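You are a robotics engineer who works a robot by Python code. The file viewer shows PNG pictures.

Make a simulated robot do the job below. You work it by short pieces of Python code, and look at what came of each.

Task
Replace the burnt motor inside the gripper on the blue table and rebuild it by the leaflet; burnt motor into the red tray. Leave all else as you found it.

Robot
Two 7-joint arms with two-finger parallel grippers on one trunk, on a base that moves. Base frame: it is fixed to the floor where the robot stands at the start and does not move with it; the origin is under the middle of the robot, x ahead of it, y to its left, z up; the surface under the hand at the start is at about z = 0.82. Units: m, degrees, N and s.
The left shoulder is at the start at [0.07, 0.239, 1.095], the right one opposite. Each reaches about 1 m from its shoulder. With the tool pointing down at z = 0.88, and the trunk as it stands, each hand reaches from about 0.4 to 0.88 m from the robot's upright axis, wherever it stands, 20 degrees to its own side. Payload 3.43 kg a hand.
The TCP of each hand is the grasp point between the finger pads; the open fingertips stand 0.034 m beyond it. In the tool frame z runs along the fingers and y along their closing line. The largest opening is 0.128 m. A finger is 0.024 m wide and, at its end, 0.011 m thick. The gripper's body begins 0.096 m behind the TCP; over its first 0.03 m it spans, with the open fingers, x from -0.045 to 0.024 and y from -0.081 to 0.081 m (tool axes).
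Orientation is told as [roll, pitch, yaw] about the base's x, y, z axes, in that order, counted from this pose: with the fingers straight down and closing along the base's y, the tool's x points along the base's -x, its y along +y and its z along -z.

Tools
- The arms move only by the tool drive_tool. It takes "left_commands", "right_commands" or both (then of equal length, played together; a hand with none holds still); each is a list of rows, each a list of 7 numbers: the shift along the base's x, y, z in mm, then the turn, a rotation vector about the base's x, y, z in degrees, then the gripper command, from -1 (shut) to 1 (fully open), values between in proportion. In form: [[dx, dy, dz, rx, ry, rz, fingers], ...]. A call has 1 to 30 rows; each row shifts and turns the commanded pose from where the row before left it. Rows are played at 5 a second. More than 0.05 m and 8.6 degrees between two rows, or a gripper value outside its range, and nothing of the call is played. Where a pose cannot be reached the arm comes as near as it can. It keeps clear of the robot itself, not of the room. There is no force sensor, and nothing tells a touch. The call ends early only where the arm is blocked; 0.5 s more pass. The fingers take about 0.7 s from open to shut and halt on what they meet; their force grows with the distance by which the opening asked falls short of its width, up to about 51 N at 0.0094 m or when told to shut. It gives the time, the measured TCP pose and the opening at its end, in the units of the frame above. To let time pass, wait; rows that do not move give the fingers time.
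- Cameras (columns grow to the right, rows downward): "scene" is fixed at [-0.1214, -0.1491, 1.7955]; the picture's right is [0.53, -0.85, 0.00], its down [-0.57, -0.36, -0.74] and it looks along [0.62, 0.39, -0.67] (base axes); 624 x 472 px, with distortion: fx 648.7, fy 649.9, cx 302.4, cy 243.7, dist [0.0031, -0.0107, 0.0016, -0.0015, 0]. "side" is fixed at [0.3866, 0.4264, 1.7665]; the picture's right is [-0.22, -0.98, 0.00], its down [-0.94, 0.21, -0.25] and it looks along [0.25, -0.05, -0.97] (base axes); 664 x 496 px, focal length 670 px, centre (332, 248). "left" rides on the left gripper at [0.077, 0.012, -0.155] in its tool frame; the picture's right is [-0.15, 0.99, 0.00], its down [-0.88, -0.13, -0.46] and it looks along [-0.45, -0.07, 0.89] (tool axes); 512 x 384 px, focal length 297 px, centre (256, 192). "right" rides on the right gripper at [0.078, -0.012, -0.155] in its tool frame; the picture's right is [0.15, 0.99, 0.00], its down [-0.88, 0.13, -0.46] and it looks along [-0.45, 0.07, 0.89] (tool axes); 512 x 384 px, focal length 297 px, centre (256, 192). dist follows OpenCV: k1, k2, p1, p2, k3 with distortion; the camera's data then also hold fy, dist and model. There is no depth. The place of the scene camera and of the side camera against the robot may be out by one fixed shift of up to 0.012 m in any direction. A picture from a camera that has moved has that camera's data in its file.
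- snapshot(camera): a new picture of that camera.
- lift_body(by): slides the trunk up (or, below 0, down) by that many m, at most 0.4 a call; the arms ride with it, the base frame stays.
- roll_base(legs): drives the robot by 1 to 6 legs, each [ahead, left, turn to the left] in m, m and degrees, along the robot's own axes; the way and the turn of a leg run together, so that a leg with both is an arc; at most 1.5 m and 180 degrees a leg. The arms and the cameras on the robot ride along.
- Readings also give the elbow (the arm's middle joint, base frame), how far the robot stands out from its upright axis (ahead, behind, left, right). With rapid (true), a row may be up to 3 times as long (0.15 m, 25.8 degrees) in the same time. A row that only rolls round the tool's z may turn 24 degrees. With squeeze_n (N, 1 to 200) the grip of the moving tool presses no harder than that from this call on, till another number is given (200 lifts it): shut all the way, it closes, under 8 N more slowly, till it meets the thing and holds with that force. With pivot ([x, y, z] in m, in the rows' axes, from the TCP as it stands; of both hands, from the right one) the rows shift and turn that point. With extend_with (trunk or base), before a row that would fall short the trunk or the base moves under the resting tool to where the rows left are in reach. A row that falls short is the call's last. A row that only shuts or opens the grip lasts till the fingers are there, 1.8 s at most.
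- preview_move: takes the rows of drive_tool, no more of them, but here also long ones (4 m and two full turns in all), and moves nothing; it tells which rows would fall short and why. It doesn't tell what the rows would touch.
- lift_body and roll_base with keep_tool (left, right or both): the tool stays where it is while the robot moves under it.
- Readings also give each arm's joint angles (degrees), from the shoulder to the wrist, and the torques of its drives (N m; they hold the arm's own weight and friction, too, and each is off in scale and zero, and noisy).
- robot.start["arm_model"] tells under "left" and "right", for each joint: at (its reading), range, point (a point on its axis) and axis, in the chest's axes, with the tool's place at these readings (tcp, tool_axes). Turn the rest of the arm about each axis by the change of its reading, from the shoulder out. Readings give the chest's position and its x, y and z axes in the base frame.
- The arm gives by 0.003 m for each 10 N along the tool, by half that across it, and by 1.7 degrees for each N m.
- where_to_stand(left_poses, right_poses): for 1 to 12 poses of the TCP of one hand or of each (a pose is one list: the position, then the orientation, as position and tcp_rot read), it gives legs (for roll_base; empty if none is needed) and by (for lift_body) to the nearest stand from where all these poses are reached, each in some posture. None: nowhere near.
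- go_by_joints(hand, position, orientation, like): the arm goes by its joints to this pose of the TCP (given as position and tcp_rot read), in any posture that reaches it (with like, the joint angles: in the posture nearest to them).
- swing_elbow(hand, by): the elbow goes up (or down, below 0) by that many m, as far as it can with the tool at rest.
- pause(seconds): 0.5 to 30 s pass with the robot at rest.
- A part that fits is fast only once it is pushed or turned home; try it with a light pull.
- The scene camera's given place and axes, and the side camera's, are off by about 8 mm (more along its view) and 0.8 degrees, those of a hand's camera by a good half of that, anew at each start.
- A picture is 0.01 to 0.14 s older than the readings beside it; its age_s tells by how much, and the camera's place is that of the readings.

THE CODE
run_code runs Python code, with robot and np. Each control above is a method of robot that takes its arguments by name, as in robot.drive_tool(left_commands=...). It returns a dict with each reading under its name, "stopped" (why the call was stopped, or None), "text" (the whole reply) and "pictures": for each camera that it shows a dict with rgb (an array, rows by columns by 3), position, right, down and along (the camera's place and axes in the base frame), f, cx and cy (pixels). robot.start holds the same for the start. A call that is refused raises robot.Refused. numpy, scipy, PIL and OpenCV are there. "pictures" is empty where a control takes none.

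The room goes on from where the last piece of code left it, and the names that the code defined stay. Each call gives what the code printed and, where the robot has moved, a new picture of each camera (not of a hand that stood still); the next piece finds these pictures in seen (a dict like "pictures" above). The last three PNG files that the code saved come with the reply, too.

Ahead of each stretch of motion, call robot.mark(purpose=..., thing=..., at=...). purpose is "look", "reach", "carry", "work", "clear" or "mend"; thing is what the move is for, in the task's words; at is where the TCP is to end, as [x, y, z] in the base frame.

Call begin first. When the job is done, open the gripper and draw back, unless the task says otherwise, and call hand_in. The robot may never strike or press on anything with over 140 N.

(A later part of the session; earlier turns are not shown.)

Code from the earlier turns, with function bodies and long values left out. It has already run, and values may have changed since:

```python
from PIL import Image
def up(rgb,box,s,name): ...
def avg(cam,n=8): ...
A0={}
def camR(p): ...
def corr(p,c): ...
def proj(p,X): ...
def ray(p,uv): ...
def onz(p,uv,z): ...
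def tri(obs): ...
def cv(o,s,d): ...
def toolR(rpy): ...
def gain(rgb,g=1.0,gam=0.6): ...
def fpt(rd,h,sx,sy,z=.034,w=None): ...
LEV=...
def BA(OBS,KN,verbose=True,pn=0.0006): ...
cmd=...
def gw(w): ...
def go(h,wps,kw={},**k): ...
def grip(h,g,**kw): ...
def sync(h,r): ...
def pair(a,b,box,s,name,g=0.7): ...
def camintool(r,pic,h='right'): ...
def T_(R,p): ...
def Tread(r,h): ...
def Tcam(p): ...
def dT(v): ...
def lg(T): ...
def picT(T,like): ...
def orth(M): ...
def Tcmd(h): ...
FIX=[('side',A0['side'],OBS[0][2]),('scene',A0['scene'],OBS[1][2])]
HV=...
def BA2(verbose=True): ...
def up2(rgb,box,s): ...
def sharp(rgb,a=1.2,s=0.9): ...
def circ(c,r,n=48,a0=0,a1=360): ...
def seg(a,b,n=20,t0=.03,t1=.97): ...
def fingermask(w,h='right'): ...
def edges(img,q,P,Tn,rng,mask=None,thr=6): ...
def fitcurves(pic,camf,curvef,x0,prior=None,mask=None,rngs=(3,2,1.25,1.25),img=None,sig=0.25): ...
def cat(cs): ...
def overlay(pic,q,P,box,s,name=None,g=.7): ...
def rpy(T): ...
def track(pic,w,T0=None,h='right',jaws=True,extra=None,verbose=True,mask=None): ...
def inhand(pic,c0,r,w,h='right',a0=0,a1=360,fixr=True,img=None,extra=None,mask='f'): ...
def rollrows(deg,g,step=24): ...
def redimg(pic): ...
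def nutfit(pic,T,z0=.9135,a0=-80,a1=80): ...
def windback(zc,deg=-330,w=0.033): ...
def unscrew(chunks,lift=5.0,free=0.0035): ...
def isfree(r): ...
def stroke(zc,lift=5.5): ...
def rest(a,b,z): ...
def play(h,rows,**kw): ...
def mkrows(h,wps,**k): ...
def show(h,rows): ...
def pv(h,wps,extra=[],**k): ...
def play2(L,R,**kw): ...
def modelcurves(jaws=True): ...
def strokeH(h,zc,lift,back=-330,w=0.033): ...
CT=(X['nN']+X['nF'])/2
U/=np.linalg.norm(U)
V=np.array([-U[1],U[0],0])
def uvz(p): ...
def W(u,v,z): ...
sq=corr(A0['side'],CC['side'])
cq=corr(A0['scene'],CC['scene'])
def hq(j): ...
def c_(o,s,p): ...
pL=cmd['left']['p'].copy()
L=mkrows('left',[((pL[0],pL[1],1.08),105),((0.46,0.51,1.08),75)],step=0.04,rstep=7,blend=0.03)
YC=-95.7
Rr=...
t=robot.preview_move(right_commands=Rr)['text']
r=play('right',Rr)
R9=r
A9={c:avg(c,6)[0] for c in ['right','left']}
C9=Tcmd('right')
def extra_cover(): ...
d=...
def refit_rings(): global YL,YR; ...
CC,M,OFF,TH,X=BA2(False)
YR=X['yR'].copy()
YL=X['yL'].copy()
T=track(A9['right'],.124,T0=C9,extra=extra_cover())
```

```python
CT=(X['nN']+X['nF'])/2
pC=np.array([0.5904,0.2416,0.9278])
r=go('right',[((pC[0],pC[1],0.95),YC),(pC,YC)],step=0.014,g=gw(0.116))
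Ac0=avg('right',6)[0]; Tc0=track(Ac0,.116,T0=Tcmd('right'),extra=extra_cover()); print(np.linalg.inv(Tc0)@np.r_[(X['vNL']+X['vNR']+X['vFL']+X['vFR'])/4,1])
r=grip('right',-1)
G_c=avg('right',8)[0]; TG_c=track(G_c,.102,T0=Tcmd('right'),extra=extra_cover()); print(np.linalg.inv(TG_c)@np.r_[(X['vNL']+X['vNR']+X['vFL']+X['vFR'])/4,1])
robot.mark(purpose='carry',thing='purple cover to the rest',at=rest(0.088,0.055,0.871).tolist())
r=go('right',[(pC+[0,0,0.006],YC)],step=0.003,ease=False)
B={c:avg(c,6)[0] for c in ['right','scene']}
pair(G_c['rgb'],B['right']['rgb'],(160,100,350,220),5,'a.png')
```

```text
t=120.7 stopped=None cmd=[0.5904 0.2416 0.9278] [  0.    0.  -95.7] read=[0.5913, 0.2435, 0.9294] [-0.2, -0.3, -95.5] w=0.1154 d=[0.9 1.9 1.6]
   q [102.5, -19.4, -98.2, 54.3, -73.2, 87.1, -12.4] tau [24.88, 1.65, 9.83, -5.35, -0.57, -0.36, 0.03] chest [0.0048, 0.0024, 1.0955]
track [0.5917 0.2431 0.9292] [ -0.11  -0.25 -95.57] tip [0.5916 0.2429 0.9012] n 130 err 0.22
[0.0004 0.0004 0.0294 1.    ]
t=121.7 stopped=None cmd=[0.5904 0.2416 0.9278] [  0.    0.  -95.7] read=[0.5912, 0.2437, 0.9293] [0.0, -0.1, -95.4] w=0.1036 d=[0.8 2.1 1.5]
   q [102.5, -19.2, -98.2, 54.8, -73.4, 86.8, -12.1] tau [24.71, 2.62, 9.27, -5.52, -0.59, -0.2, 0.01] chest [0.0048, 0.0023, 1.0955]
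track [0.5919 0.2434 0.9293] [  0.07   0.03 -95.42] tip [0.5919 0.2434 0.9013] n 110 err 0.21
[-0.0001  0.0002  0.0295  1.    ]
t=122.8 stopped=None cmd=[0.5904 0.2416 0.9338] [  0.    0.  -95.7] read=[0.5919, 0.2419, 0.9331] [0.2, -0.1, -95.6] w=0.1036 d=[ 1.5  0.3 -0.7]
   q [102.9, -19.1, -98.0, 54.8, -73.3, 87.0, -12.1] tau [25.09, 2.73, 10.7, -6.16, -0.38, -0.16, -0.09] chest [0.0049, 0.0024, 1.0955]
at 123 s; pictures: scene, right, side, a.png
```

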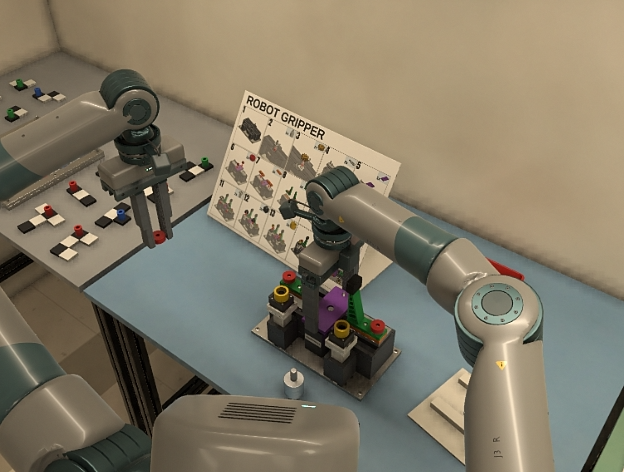

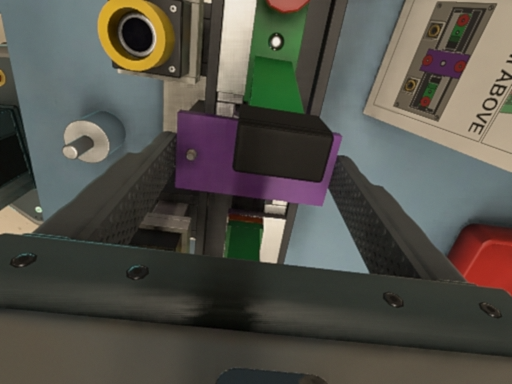

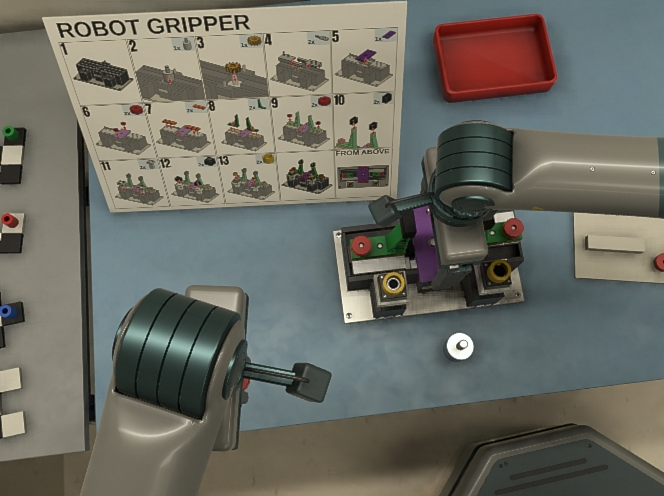

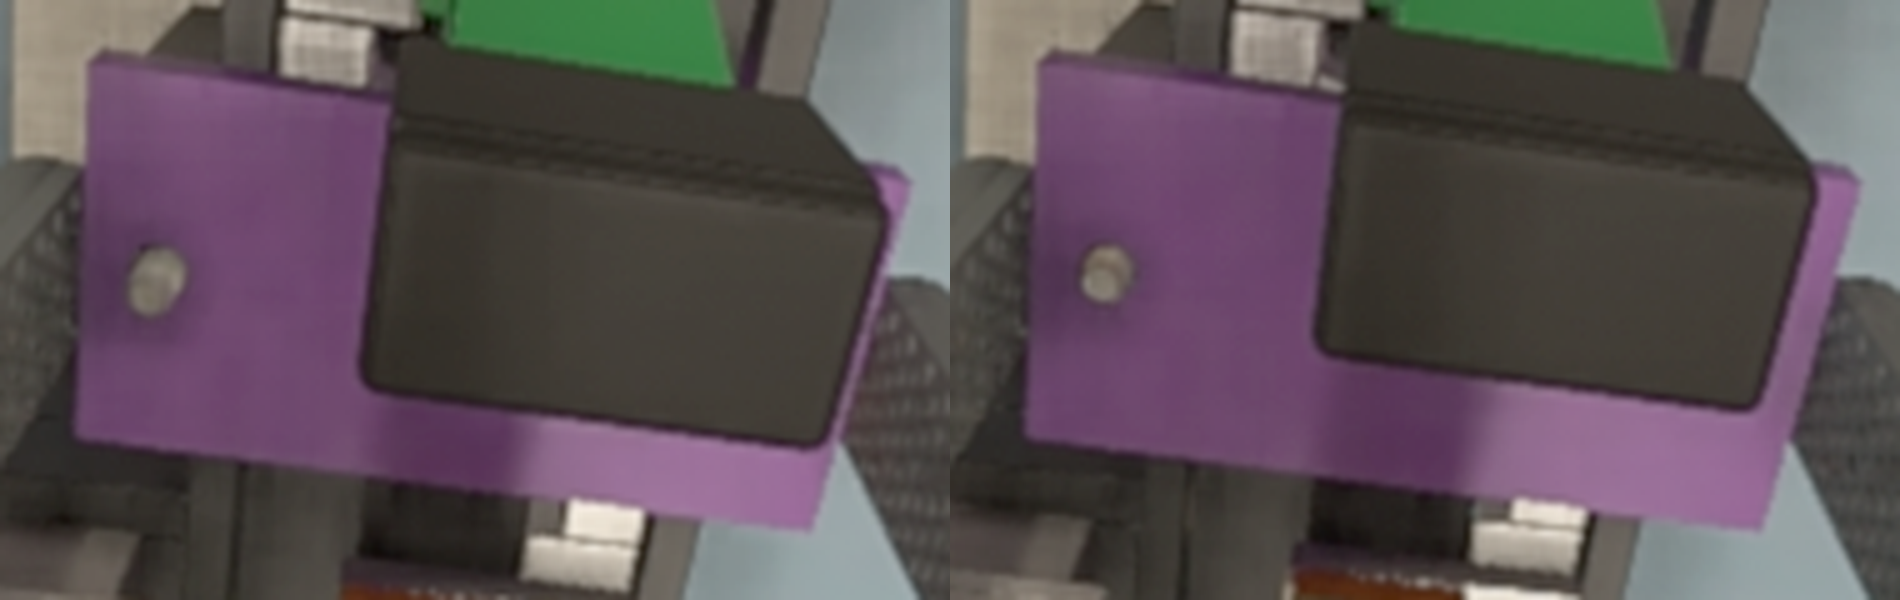

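```python
r=go('right',[(pC+[0.0003,0.0005,0.03],YC)],step=0.008,ease=False)
assert not r['stopped'] and r['right_gripper_width']>0.1
E1=(X['b1NL']-X['b2NL']); E1=(X['rFL']-X['rNL']); E1[2]=0; E1/=np.linalg.norm(E1); E2=np.array([E1[1],-E1[0],0]); RO=X['rNL'].copy()
print([(k,round((X[k]-RO)@E1,4),round((X[k]-RO)@E2,4),round(X[k][2],4)) for k in ['b1NL','b1NR','b2NL','b2NR','b2FL','b2FR']])
YRST=np.degrees(np.arctan2(E1[1],E1[0]))-90
RC=rest(0.0885,0.055,0.8695)-[0.001,0.001,0]
p=cmd['right']['p'].copy()
rows=mkrows('right',[((p[0],p[1],1.085),YC),((0.59,0.06,1.08),-101),((RC[0],RC[1],1.0),YRST),((RC[0],RC[1],0.895),YRST)],step=0.035,rstep=7,blend=0.015)
t=robot.preview_move(right_commands=rows)['text']; print(len(rows),t); assert 'every row' in t
r=play('right',rows)
R10=r; A10={c:avg(c,6)[0] for c in ['right','side','scene']}
o=Image.new('RGB',(1900,1000)); o.paste(up2(gain(A10['side']['rgb'],1,.7),(390,195,480,295),10),(0,0)); o.paste(up2(gain(A10['scene']['rgb'],1,.6),(285,270,375,360),11),(910,0)); o.save('a.png')
```

```text
t=124.0 stopped=None cmd=[0.5907 0.2421 0.9578] [  0.    0.  -95.7] read=[0.5917, 0.243, 0.9587] [0.2, -0.1, -95.5] w=0.1036 d=[1.  0.9 0.9]
   q [104.8, -19.3, -96.7, 53.7, -72.3, 88.8, -12.7] tau [24.74, 1.78, 10.41, -5.97, -0.44, -0.12, -0.03] chest [0.0048, 0.0024, 1.0955]
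[('b1NL', np.float64(0.1164), np.float64(0.0153), np.float64(0.8346)), ('b1NR', np.float64(0.1164), np.float64(0.0945), np.float64(0.8345)), ('b2NL', np.float64(0.0408), np.float64(0.0154), np.float64(0.8346)), ('b2NR', np.float64(0.0411), np.float64(0.0944), np.float64(0.8344)), ('b2FL', np.float64(0.0599), np.float64(0.015), np.float64(0.8345)), ('b2FR', np.float64(0.0602), np.float64(0.0948), np.float64(0.8345))]
17 every row is in reach
t=128.0 stopped=None cmd=[ 0.5849 -0.0352  0.895 ] [   0.     0.  -106.5] read=[0.5884, -0.0338, 0.8948] [0.1, 0.0, -106.3] w=0.1036 d=[ 3.5  1.4 -0.2]
   q [102.5, 19.1, -101.6, 98.2, -79.6, 81.0, 3.1] tau [24.76, -0.87, 12.23, -5.61, -0.63, -0.16, 0.06] chest [0.0049, 0.0006, 1.0956]
at 128 s; pictures: scene, right, side, a.png
```

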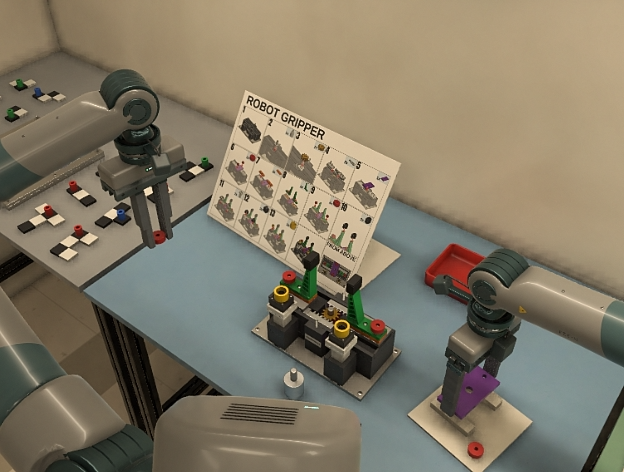

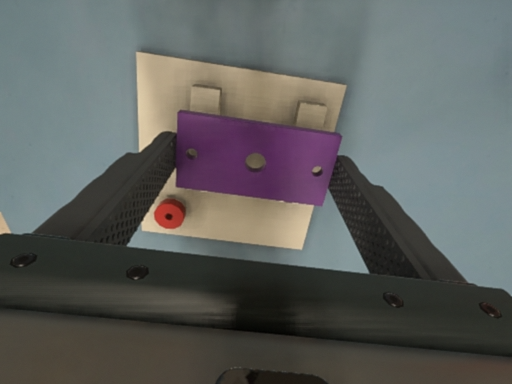

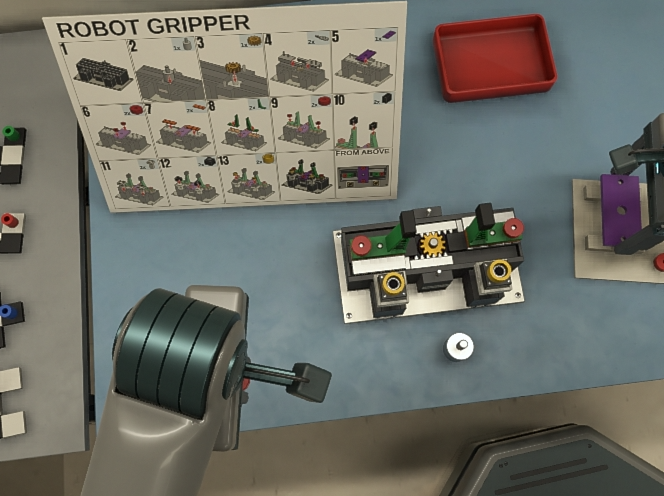

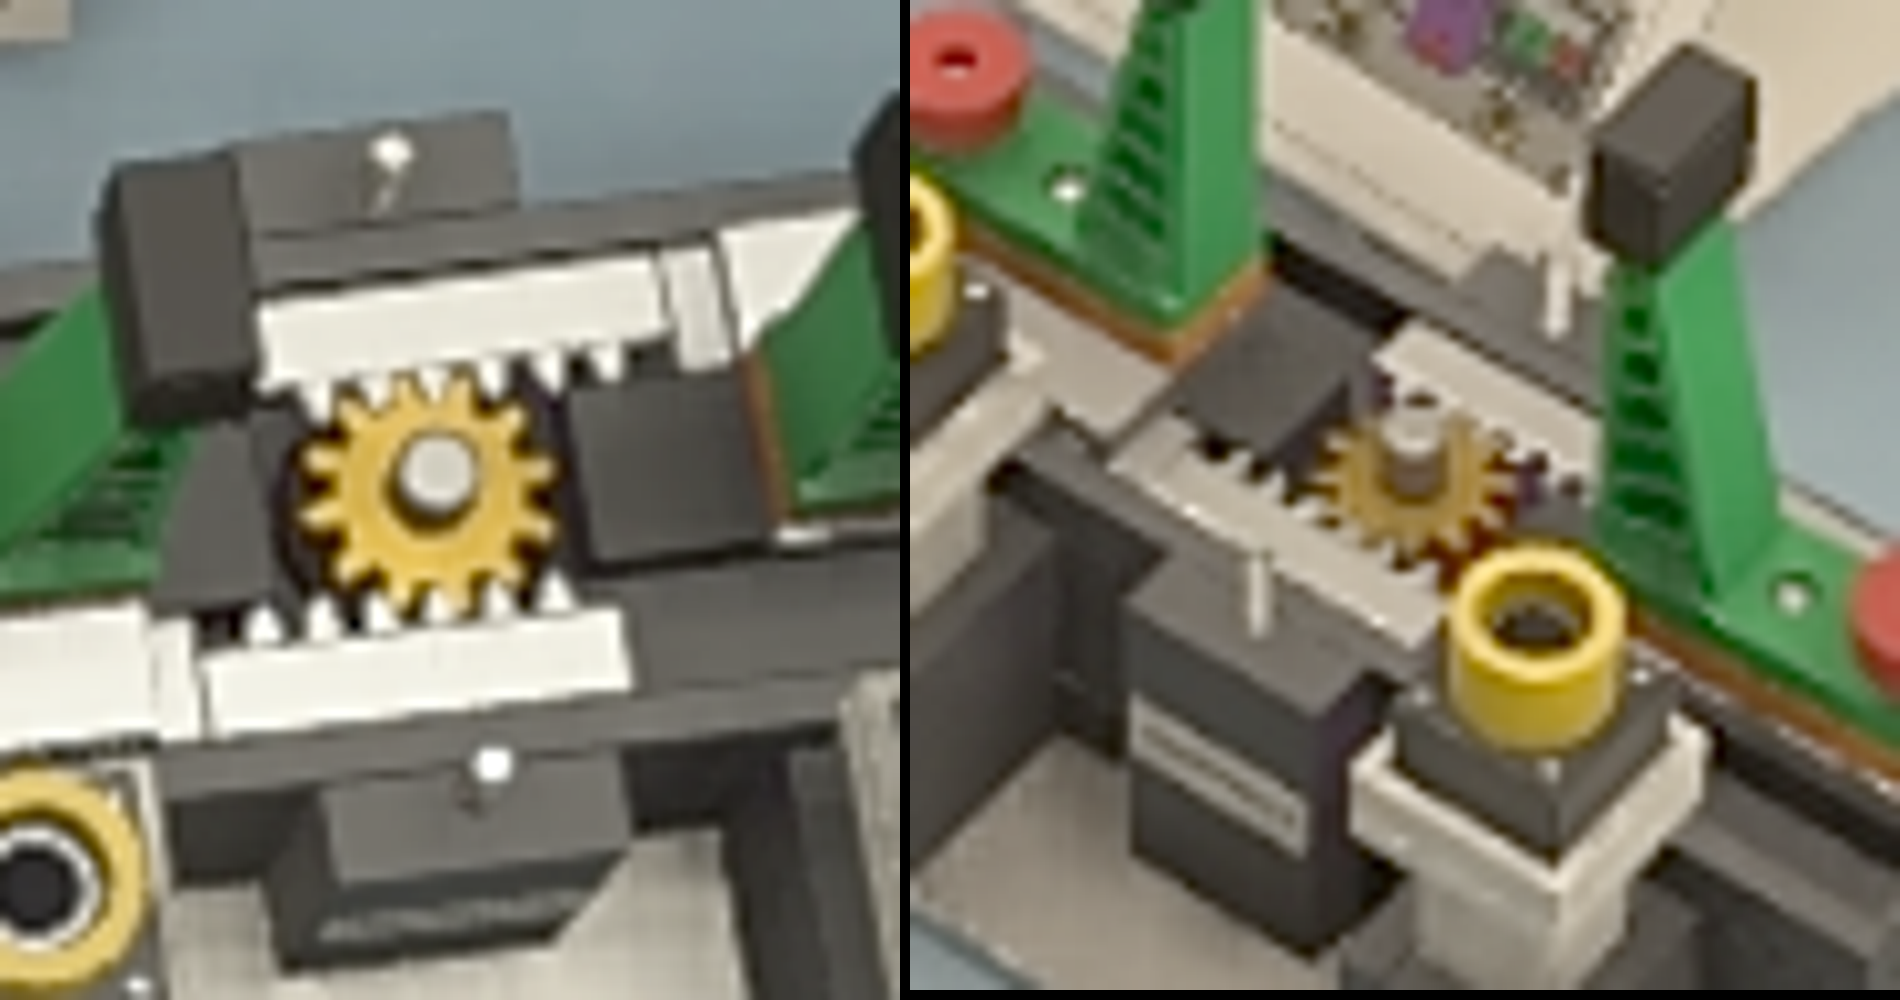

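```python
RC=np.array([0.745,-0.08,0.8555])
robot.mark(purpose='carry',thing='purple cover to the free table',at=RC.tolist())
rows=mkrows('right',[((0.66,-0.056,0.905),-102),((RC[0],RC[1],0.895),YC),((RC[0],RC[1],0.866),YC)],step=0.03,rstep=7,blend=0.02)
t=robot.preview_move(right_commands=rows)['text']; print(len(rows),t); assert 'every row' in t
r=play('right',rows); t0=r['right_joint torques'][0]
r=go('right',[(RC,YC)],step=0.004,ease=False)
Bn=avg('right',4)[0]
pair(A10['right']['rgb'],Bn['rgb'],(160,100,350,220),4,'a.png')
```

```text
8 every row is in reach
t=130.1 stopped=None cmd=[ 0.745 -0.08   0.866] [  0.    0.  -95.7] read=[0.745, -0.0794, 0.8668] [0.3, -0.1, -95.9] w=0.1036 d=[0.  0.6 0.8]
   q [95.8, 13.1, -100.7, 62.4, -81.0, 84.0, -36.1] tau [29.37, -0.97, 10.56, -4.38, -0.51, -0.25, -0.05] chest [0.0053, 0.0006, 1.0956]
t=131.1 stopped=None cmd=[ 0.745  -0.08    0.8555] [  0.    0.  -95.7] read=[0.7467, -0.0788, 0.8559] [0.1, -0.1, -95.9] w=0.1036 d=[1.7 1.2 0.4]
   q [95.0, 12.8, -100.9, 61.9, -81.3, 83.5, -36.2] tau [29.79, -1.91, 11.18, -3.57, -0.43, -0.13, 0.0] chest [0.0053, 0.0006, 1.0957]
at 131 s; pictures: scene, right, side, a.png
```

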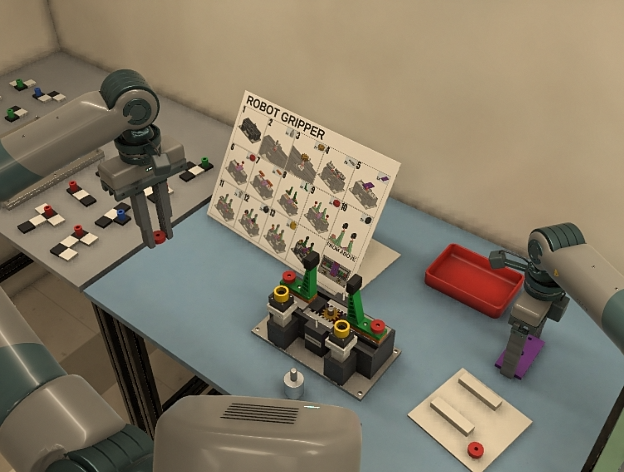

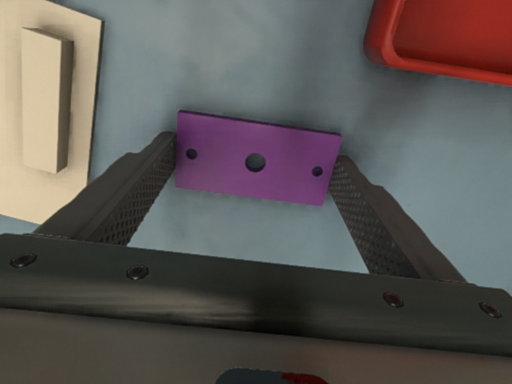

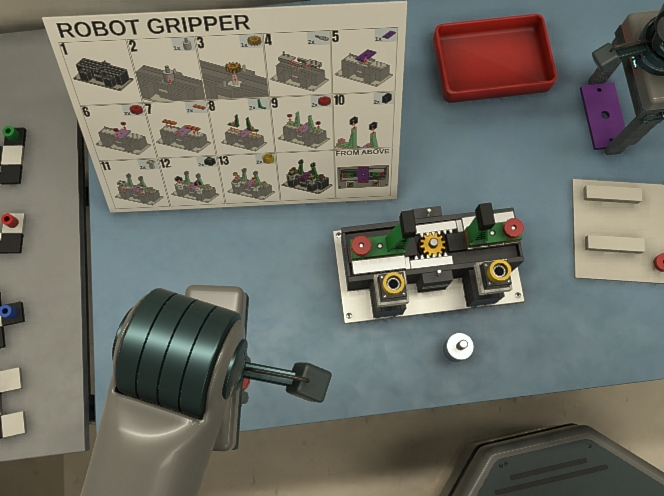

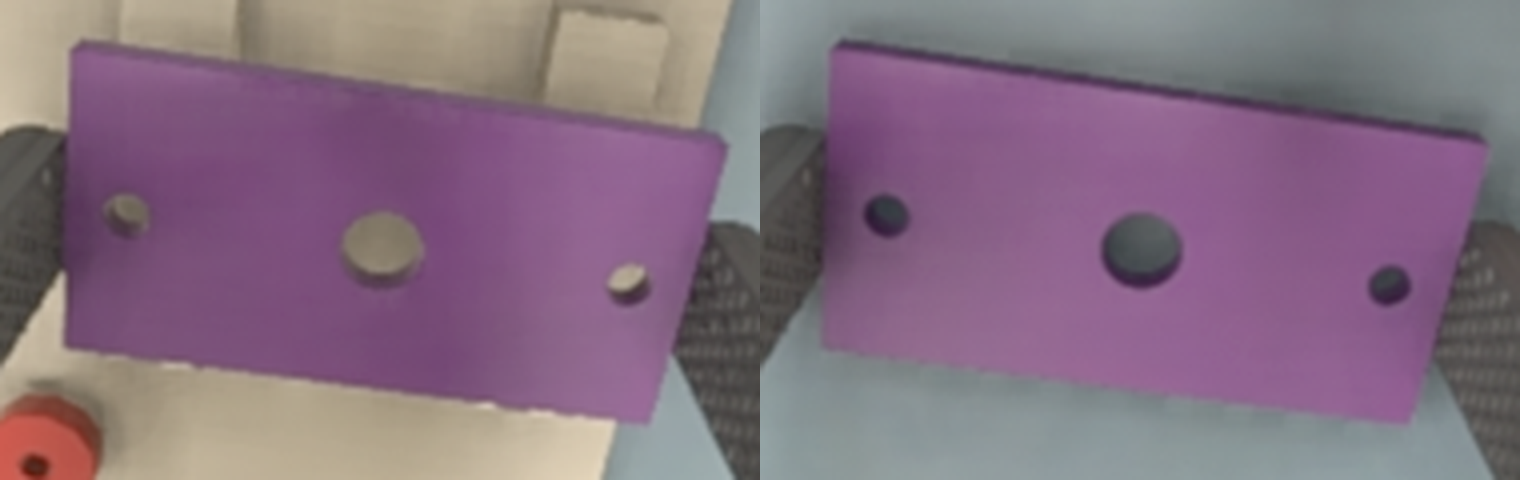

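```python
for i in range(3):
    r=play('right',[[0,0,-2,0,0,0,-1]])
    if r['right_joint torques'][0]<27.6: break
RC=cmd['right']['p'].copy()
Bn=avg('right',4)[0]
robot.mark(purpose='clear',thing='purple cover on the table',at=[float(RC[0]),float(RC[1]),0.92])
r=play('right',[[0,0,0.5,0,0,0,gw(0.110)],[0,0,0.5,0,0,0,gw(0.118)]])
Bo=avg('right',4)[0]; COV_seen=Bo
pair(Bn['rgb'],Bo['rgb'],(160,100,350,220),4,'a.png')
sq=corr(A0['side'],CC['side']); cq=corr(A0['scene'],CC['scene'])
def S_(x,y): return (390+x/10,195+y/10)
def C_(x,y): return (285+(x-910)/11,270+y/11)
for nm,a,b in [('shaft',(436,469),(1414,430)),('nearrack end near',(633,688),(1415,645)),('farrack end',(257,303),(1411,319)),('ribL near',(268,600),(1258,447)),('blockN L',(332,880),(1124,600)),('blockN R',(632,845),(1313,714)),('tooth',(305,462),(1324,455))]:
    print(nm,uvz(tri([(sq,S_(*a)),(cq,C_(*b))])))
for nm,a,z in [('rackN',(205,660),.889),('rackN',(622,608),.889),('rackN',(213,735),.889),('rackF',(658,256),.889),('rackF',(668,328),.889),('ribR',(570,395),.888),('ribR',(597,565),.888),('toothR',(553,468),.888),('toothL',(303,522),.888),('tipN',(557,573),.889),('tipN',(260,602),.889),('tipF',(612,380),.889),('tipF',(318,420),.889)]:
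    print(nm,uvz(onz(sq,S_(*a),z)))
```

```text
t=131.6 stopped=None cmd=[ 0.745  -0.08    0.8535] [  0.    0.  -95.7] read=[0.7468, -0.0788, 0.8556] [-0.1, -0.1, -95.9] w=0.1036 d=[1.8 1.2 2.1]
   q [94.9, 12.6, -100.8, 61.4, -81.2, 83.7, -36.5] tau [24.96, -2.0, 8.31, -3.38, -0.42, -0.13, 0.05] chest [0.0049, 0.0007, 1.0958]
t=132.6 stopped=None cmd=[ 0.745  -0.08    0.8545] [  0.    0.  -95.7] read=[0.746, -0.0788, 0.854] [0.1, 0.0, -95.9] w=0.1176 d=[ 1.   1.2 -0.5]
   q [94.8, 12.9, -100.9, 62.0, -81.4, 83.3, -36.2] tau [29.59, -1.19, 10.35, -4.39, -0.29, -0.05, -0.01] chest [0.0053, 0.0005, 1.0956]
shaft [  0.5  -0.5 901.1]
nearrack end near [-29.9 -23.3 891.2]
farrack end [ 27.4  18.7 893.3]
ribL near [-12.1  22.7 892.2]
blockN L [-50.8  20.2 890.7]
blockN R [-51.3 -19.3 891.4]
tooth [  4.5  16.  883. ]
rackN [-18.8  31.9 889. ]
rackN [-18.5 -24.1 889. ]
rackN [-29.   32.4 889. ]
rackF [ 29.3 -37.1 889. ]
rackF [ 19.1 -36.7 889. ]
ribR [ 11.7 -22.3 888. ]
ribR [-12. -22. 888.]
toothR [  2.  -18.4 888. ]
toothL [ -1.3  16.  888. ]
tipN [-12.7 -16.3 889. ]
tipN [-11.8  23.5 889. ]
tipF [ 12.9 -28.  889. ]
tipF [ 12.1  12.  889. ]
at 133 s; pictures: scene, right, side, a.png
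```

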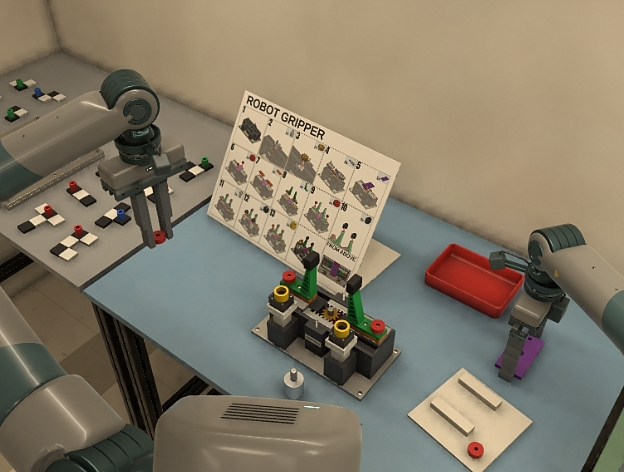

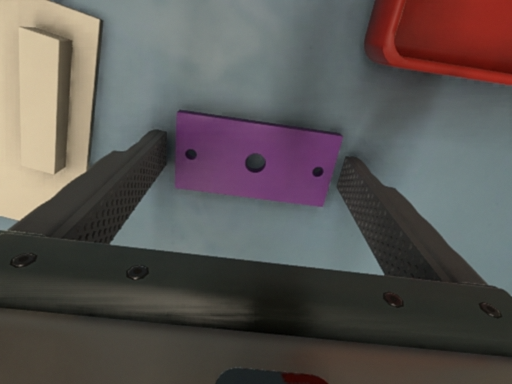

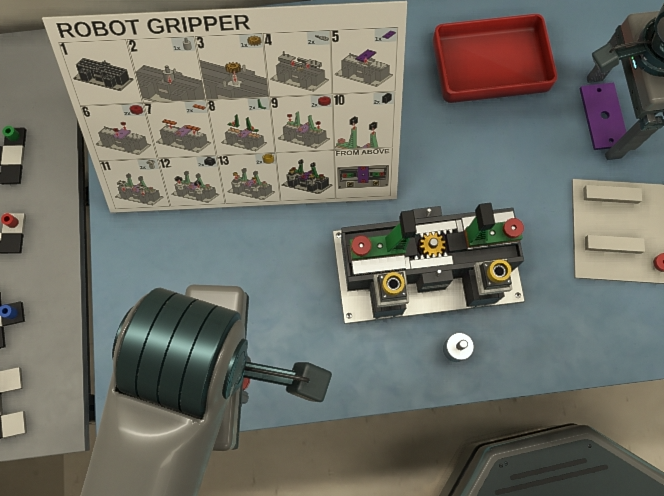

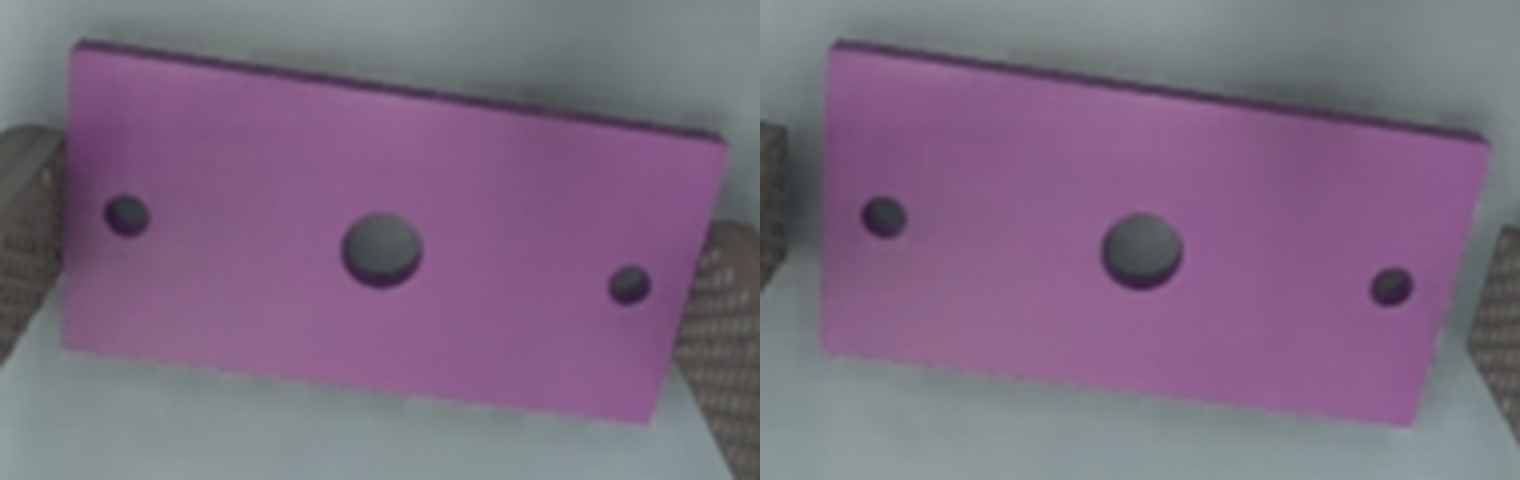

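```python
JRv=-0.070
pJ=W(0,JRv,0.939)-[0.0013,0.0015,0]
p=cmd['right']['p'].copy()
Rr=mkrows('right',[(p+[0,0,0.06],YC),((0.68,0.02,1.04),YC),((pJ[0],pJ[1],1.075),YC),((pJ[0],pJ[1],0.985),YC)],step=0.04,rstep=7,blend=0.02,g=gw(0.042),gfrac=(0.15,0.7))
NF=np.array([0.50,0.48,0.8545])
L=mkrows('left',[((NF[0],NF[1],0.93),84),((NF[0],NF[1],0.868),84)],step=0.028,rstep=7,blend=0.03)
L=L+[[0,0,-7,0,0,0,-1],[0,0,-4,0,0,0,-1],[0,0,-2.5,0,0,0,-1]]
show('right',Rr); print(len(L),len(Rr))
for h,rows in (('left',L),('right',Rr)):
    t=robot.preview_move(**{h+'_commands':rows})['text']; assert 'every row' in t,t
robot.mark(purpose='reach',thing='right jaw with its rack (left hand sets the far nut down)',at=pJ.tolist())
r=play2(L,Rr)
R11=r; A11={c:avg(c,8)[0] for c in ['right','left']}; C11=Tcmd('right')
up(gain(A11['right']['rgb'],1,.7),(100,0,400,260),5.5,'a.png')
```

```text
[[  0.745  -0.08    0.876 -95.7  ]
 [  0.743  -0.077   0.913 -95.7  ]
 [  0.73   -0.057   0.943 -95.7  ]
 [  0.716  -0.035   0.971 -95.7  ]
 [  0.701  -0.013   0.999 -95.7  ]
 [  0.687   0.009   1.026 -95.7  ]
 [  0.669   0.037   1.044 -95.7  ]
 [  0.649   0.069   1.051 -95.7  ]
 [  0.629   0.101   1.059 -95.7  ]
 [  0.609   0.133   1.066 -95.7  ]
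 [  0.589   0.164   1.071 -95.7  ]
 [  0.584   0.172   1.037 -95.7  ]
 [  0.584   0.172   0.998 -95.7  ]
 [  0.584   0.172   0.985 -95.7  ]]
13 14
left t=136.0 stopped=None cmd=[0.5    0.48   0.8545] 84.0 read=[0.4993, 0.4778, 0.8563] [0.1, -0.1, 83.9] w=0.024 d=[-0.7 -2.2  1.8]
   q [-49.1, 108.8, 39.2, 112.2, 97.0, -74.9, 118.8] tau [19.28, 16.71, 8.1, -0.97, 0.22, -0.51, -0.1]
right t=136.0 stopped=None cmd=[0.584 0.172 0.985] -95.7 read=[0.5852, 0.1726, 0.9859] [0.0, -0.1, -95.9] w=0.0421 d=[1.2 0.6 0.9]
   q [108.0, -8.3, -96.0, 69.1, -70.5, 88.5, -8.2] tau [24.7, 3.35, 11.2, -6.82, -0.54, -0.18, -0.13]
at 136 s; pictures: scene, right, left, side, a.png
```

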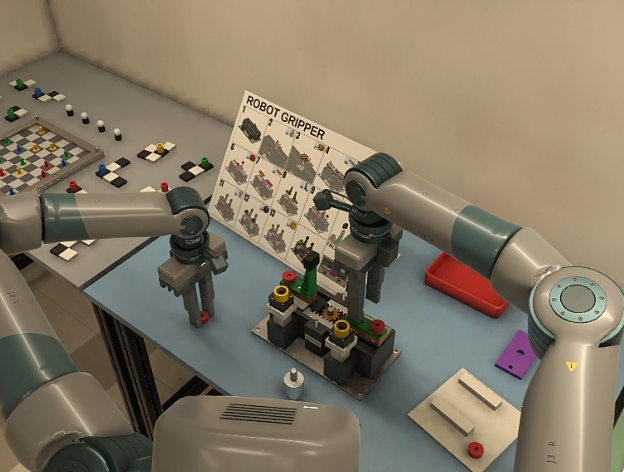

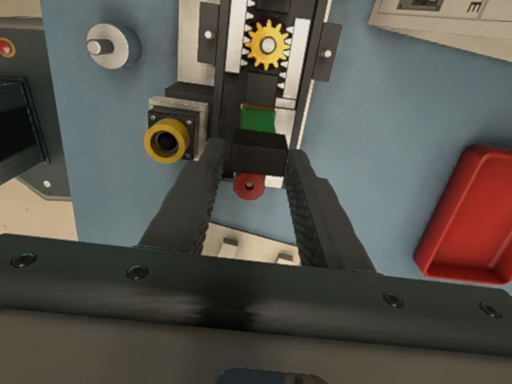

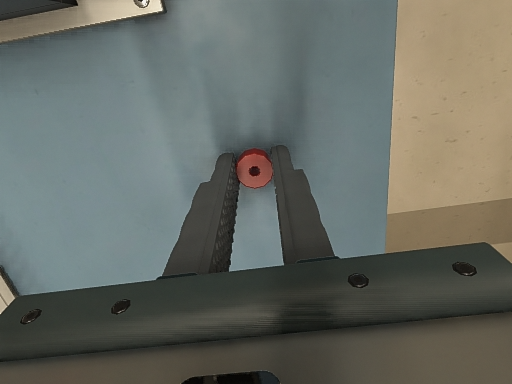

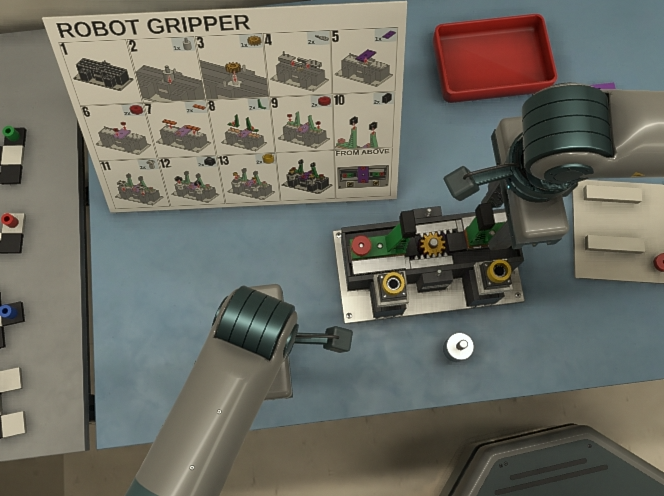

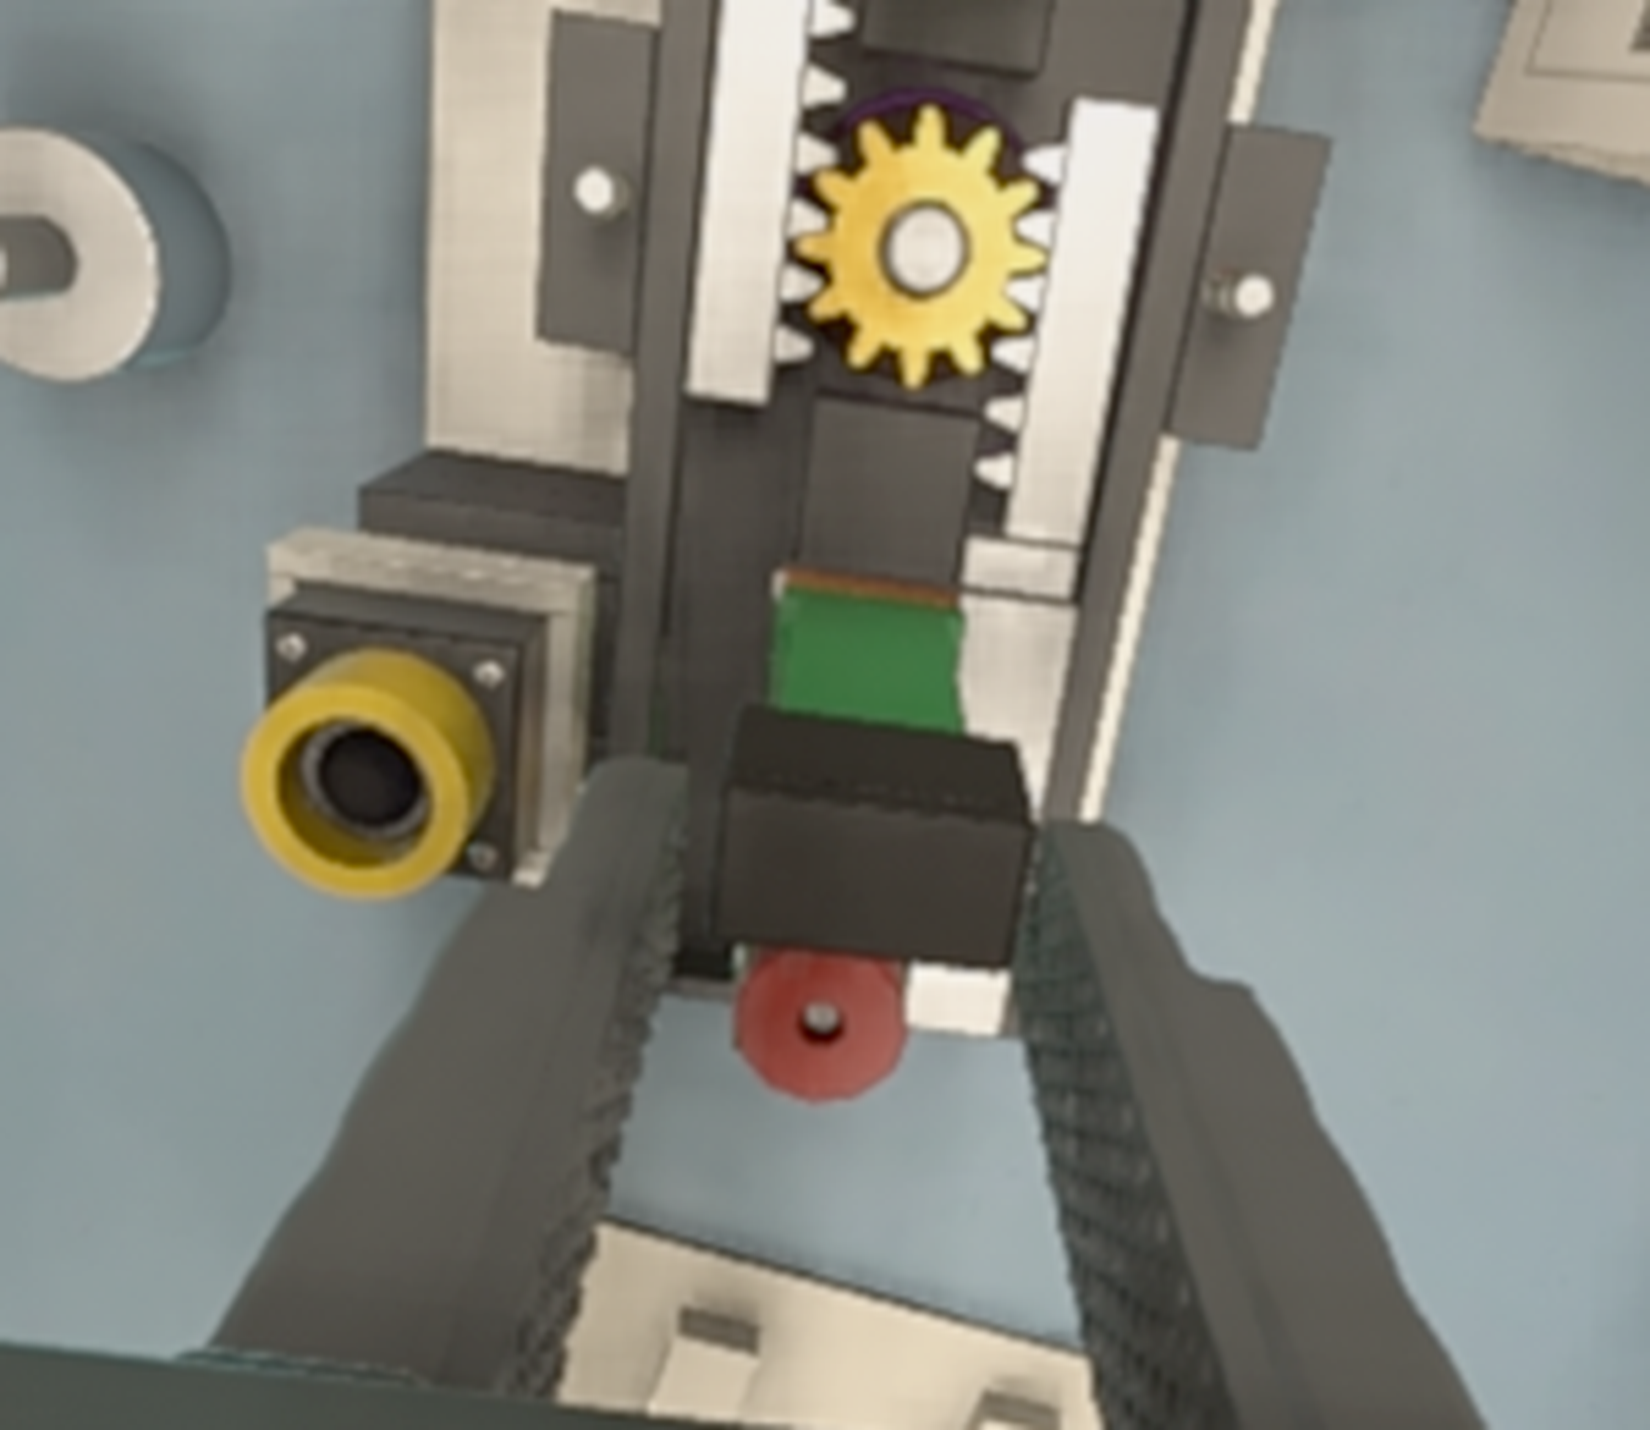

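```python
o11=(100,0); s11=5.5
d=cv(o11,s11,dict(yR=(358,788),qR2=(292,645),qR3=(488,672),stN=(594,190),stF=(1253,296),shaft=(926,248),nR2=(821,1022),bkFL=(1331,139),bkFR=(1256,449),bkNL=(553,11),bkNR=(536,339),rkN1=(689,396),rkN2=(766,402),rkF1=(1076,98),rkF2=(1158,107),kRi1=(724,790),kRi2=(1034,826),kRo1=(717,942),kRo2=(1011,968),wFi=(1077,603)))
HV.append(dict(h='right',pic=A11['right'],rd=R11,d=d,cmd=C11))
FIX[0][2].update({k:S_(*v) for k,v in dict(bkFR=(508,110),bkNL=(332,880),bkNR=(632,845),rkN1=(633,688),rkN2=(621,608),rkF2=(257,303),wFi=(716,231)).items()})
FIX[1][2].update({k:C_(*v) for k,v in dict(bkNL=(1124,600),bkNR=(1313,714),rkN1=(1415,645),rkF2=(1411,319),bkFL=(1497,247)).items()})
HV[6]['d'].update(cv((55,0),4.5,dict(wFi=(820,101))))
HV[8]['d'].update(cv((60,0),4.5,dict(wFi=(1135,597))))
HV[5]['d'].update(cv((30,0),4.5,dict(kRo2=(27,648),kRo1=(437,560))))
LEV.append(['bkFL','bkFR','bkNL','bkNR']); LEV.append(['rkN1','rkN2','rkF1','rkF2'])
CC,M,OFF,TH,X=BA2(False); YR=X['yR'].copy(); YL=X['yL'].copy(); CT=(X['stN']+X['stF'])/2; U=X['stF']-X['stN']; U[2]=0; U/=np.linalg.norm(U); V=np.array([-U[1],U[0],0])
print(CT,np.degrees(np.arctan2(U[1],U[0])))
j=len(HV)-1; q=hq(j)
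print(TH[-1][:3,3],rpy(TH[-1]),uvz(TH[-1][:3,3]),C11[:3,3]); print({k:round(float(np.linalg.norm(proj(q,X[k])-d[k])),1) for k in d if k in X})
for k in list(d)+['nL2','nR','nL','vNL']:
    if k in X: print(k,uvz(X[k]),end='; ')
zr=X['rkN1'][2]; print()
for nm,pts in (('far teeth',[(1023,162),(1013,225),(1002,290),(990,352),(984,410),(974,468)]),('near teeth',[(853,20),(845,89),(836,155),(827,221),(819,284),(814,346)]),('gear',[(931,103),(1046,262),(913,390),(797,243)])):
    print(nm,[uvz(onz(q,c_(o11,s11,p),zr-(0.002 if nm=='gear' else 0))).tolist() for p in pts])
print('pad',[uvz(onz(q,c_(o11,s11,p),1.0075)).tolist() for p in [(724,790),(1034,826),(717,942),(1011,968)]])
```

```text
[0.5923 0.2436 0.9091] -5.773736998314884
[0.5857 0.1739 0.9857] [  0.0639  -0.1005 -95.9155] [  0.4 -70.  985.7] [0.584 0.172 0.985]
{'yR': 1.1, 'qR2': 0.1, 'qR3': 0.8, 'stN': 0.4, 'stF': 0.5, 'shaft': 0.3, 'nR2': 0.2, 'bkFL': 0.2, 'bkFR': 0.1, 'bkNL': 0.2, 'bkNR': 0.0, 'rkN1': 0.3, 'rkN2': 0.1, 'rkF2': 0.2, 'kRo1': 3.7, 'kRo2': 0.1, 'wFi': 0.9}
yR [-58.7 -66.  955.1]; qR2 [-70.8 -54.  938.9]; qR3 [-46.7 -54.1 938.8]; stN [-41.9   0.  909.1]; stF [ 41.9   0.  909.2]; shaft [  0.2  -0.7 900.8]; nR2 [  -0.  -101.3  927.6]; bkFL [ 51.4  19.3 891. ]; bkFR [ 51.8 -19.9 889.4]; bkNL [-51.3  19.4 890.3]; bkNR [-51.4 -19.8 890.3]; rkN1 [-29.8 -24.  890. ]; rkN2 [-18.9 -23.5 890. ]; rkF2 [ 28.2  19.7 890.1]; kRo1 [ -14.2  -55.4 1004.2]; kRo2 [  12.2  -54.9 1006.8]; wFi [ 28.7 -43.7 897.4]; nL2 [ -0.5  96.2 928.9]; nR [ -0.5 -93.1 928.1]; nL [  0.4  93.  928.2]; vNL [-51.9  25.5 898.8]; 
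far teeth [[11.7, 11.1, 890.0], [11.8, 3.5, 890.0], [11.7, -4.6, 890.0], [11.5, -12.6, 890.0], [12.0, -20.1, 890.0], [11.9, -28.1, 890.0]]
near teeth [[-13.0, 23.8, 890.0], [-13.0, 16.0, 890.0], [-13.1, 8.4, 890.0], [-13.3, 0.4, 890.0], [-13.3, -7.4, 890.0], [-13.0, -15.3, 890.0]]
gear [[-1.5, 16.2, 888.0], [17.3, -0.3, 888.0], [1.7, -19.1, 888.0], [-17.0, -2.8, 888.0]]
pad [[-14.5, -42.1, 1007.5], [11.7, -41.6, 1007.5], [-13.6, -55.8, 1007.5], [12.1, -54.7, 1007.5]]
at 136 s; pictures: none, as the robot has not moved
```

```python
pJ=np.r_[cmd['right']['p'][:2]+(-U*0.0008)[:2],0.9372]
Rr=mkrows('right',[(pJ,YC)],step=0.016,g=gw(0.036))
L=[[0,0,-1.5,0,0,0,-1]]
r=play2(L,Rr)
Ln=avg('left',3)[0]; NF=cmd['left']['p'].copy()
def studs(): return cat([seg(X['bkFL'],X['bkFR'],12),seg(X['bkNL'],X['bkNR'],12),seg(X['hNR'],W(-.037,.117,.8903),24),seg(X['hFR'],X['hFL'],24)])
Aj0=avg('right',6)[0]; T=track(Aj0,.036,T0=Tcmd('right'),jaws=False,extra=studs()); print(uvz(T[:3,3]))
r=play2([[0,0,0.5,0,0,0,gw(0.030)],[0,0,1,0,0,0,gw(0.037)],[0,0,0,0,0,0,gw(0.037)],[0,0,0,0,0,0,gw(0.037)]],[[0,0,0,0,0,0,-1]]*4)
NF_seen=avg('left',3)[0]
G_jR=avg('right',8)[0]; TG_jR=track(G_jR,r['right_gripper_width'],T0=Tcmd('right'),jaws=False,extra=studs()); print(uvz(TG_jR[:3,3])); C_jR=cmd['right']['p'].copy()
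o=Image.new('RGB',(1800,1000)); o.paste(Image.fromarray(overlay(G_jR,picT(TG_jR@M['right'],G_jR),cat([modelcurves(False),studs()])[0],(110,0,390,250),4)),(0,0))
o.paste(up2(gain(Ln['rgb'],1,.7),(205,130,305,205),6),(1150,0)); o.paste(up2(gain(NF_seen['rgb'],1,.7),(205,130,305,205),6),(1150,470)); o.save('a.png')
```

```text
left t=137.6 stopped=None cmd=[0.5   0.48  0.853] 84.0 read=[0.4992, 0.478, 0.8563] [0.0, -0.1, 83.9] w=0.024 d=[-0.8 -2.   3.3]
   q [-49.1, 108.8, 39.1, 112.1, 97.1, -74.8, 118.5] tau [17.45, 14.92, 6.65, -1.12, -0.3, -0.64, -0.06]
right t=137.6 stopped=None cmd=[0.5832 0.1721 0.9372] -95.7 read=[0.5854, 0.1731, 0.9375] [-0.1, -0.2, -96.0] w=0.036 d=[2.2 1.  0.3]
   q [104.4, -8.3, -98.3, 70.8, -73.1, 85.2, -7.0] tau [25.2, 1.24, 11.06, -5.59, -0.55, -0.1, -0.16]
track [0.5857 0.1734 0.9369] [ -0.24  -0.73 -96.23] tip [0.5856 0.1731 0.9089] n 119 err 0.13
[  0.5 -70.5 936.9]
left t=138.8 stopped=None cmd=[0.5    0.48   0.8545] 84.0 read=[0.4989, 0.4795, 0.8556] [0.1, 0.1, 84.0] w=0.0372 d=[-1.1 -0.5  1.1]
   q [-49.1, 108.8, 39.1, 112.0, 97.2, -74.8, 118.5] tau [19.76, 17.52, 8.64, -0.73, 0.28, -0.17, -0.07]
right t=138.8 stopped=None cmd=[0.5832 0.1721 0.9372] -95.7 read=[0.5858, 0.1737, 0.9382] [-0.2, -0.1, -95.9] w=0.0255 d=[2.6 1.6 1. ]
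   q [104.4, -8.3, -98.2, 70.8, -73.1, 85.2, -7.0] tau [24.99, 2.28, 10.63, -5.84, -0.74, 0.39, 0.04]
track [0.5857 0.1744 0.937 ] [ -0.3   -0.66 -96.2 ] tip [0.5856 0.174  0.909 ] n 119 err 0.15
[  0.5 -69.5 937. ]
at 139 s; pictures: scene, right, left, side, a.png
```

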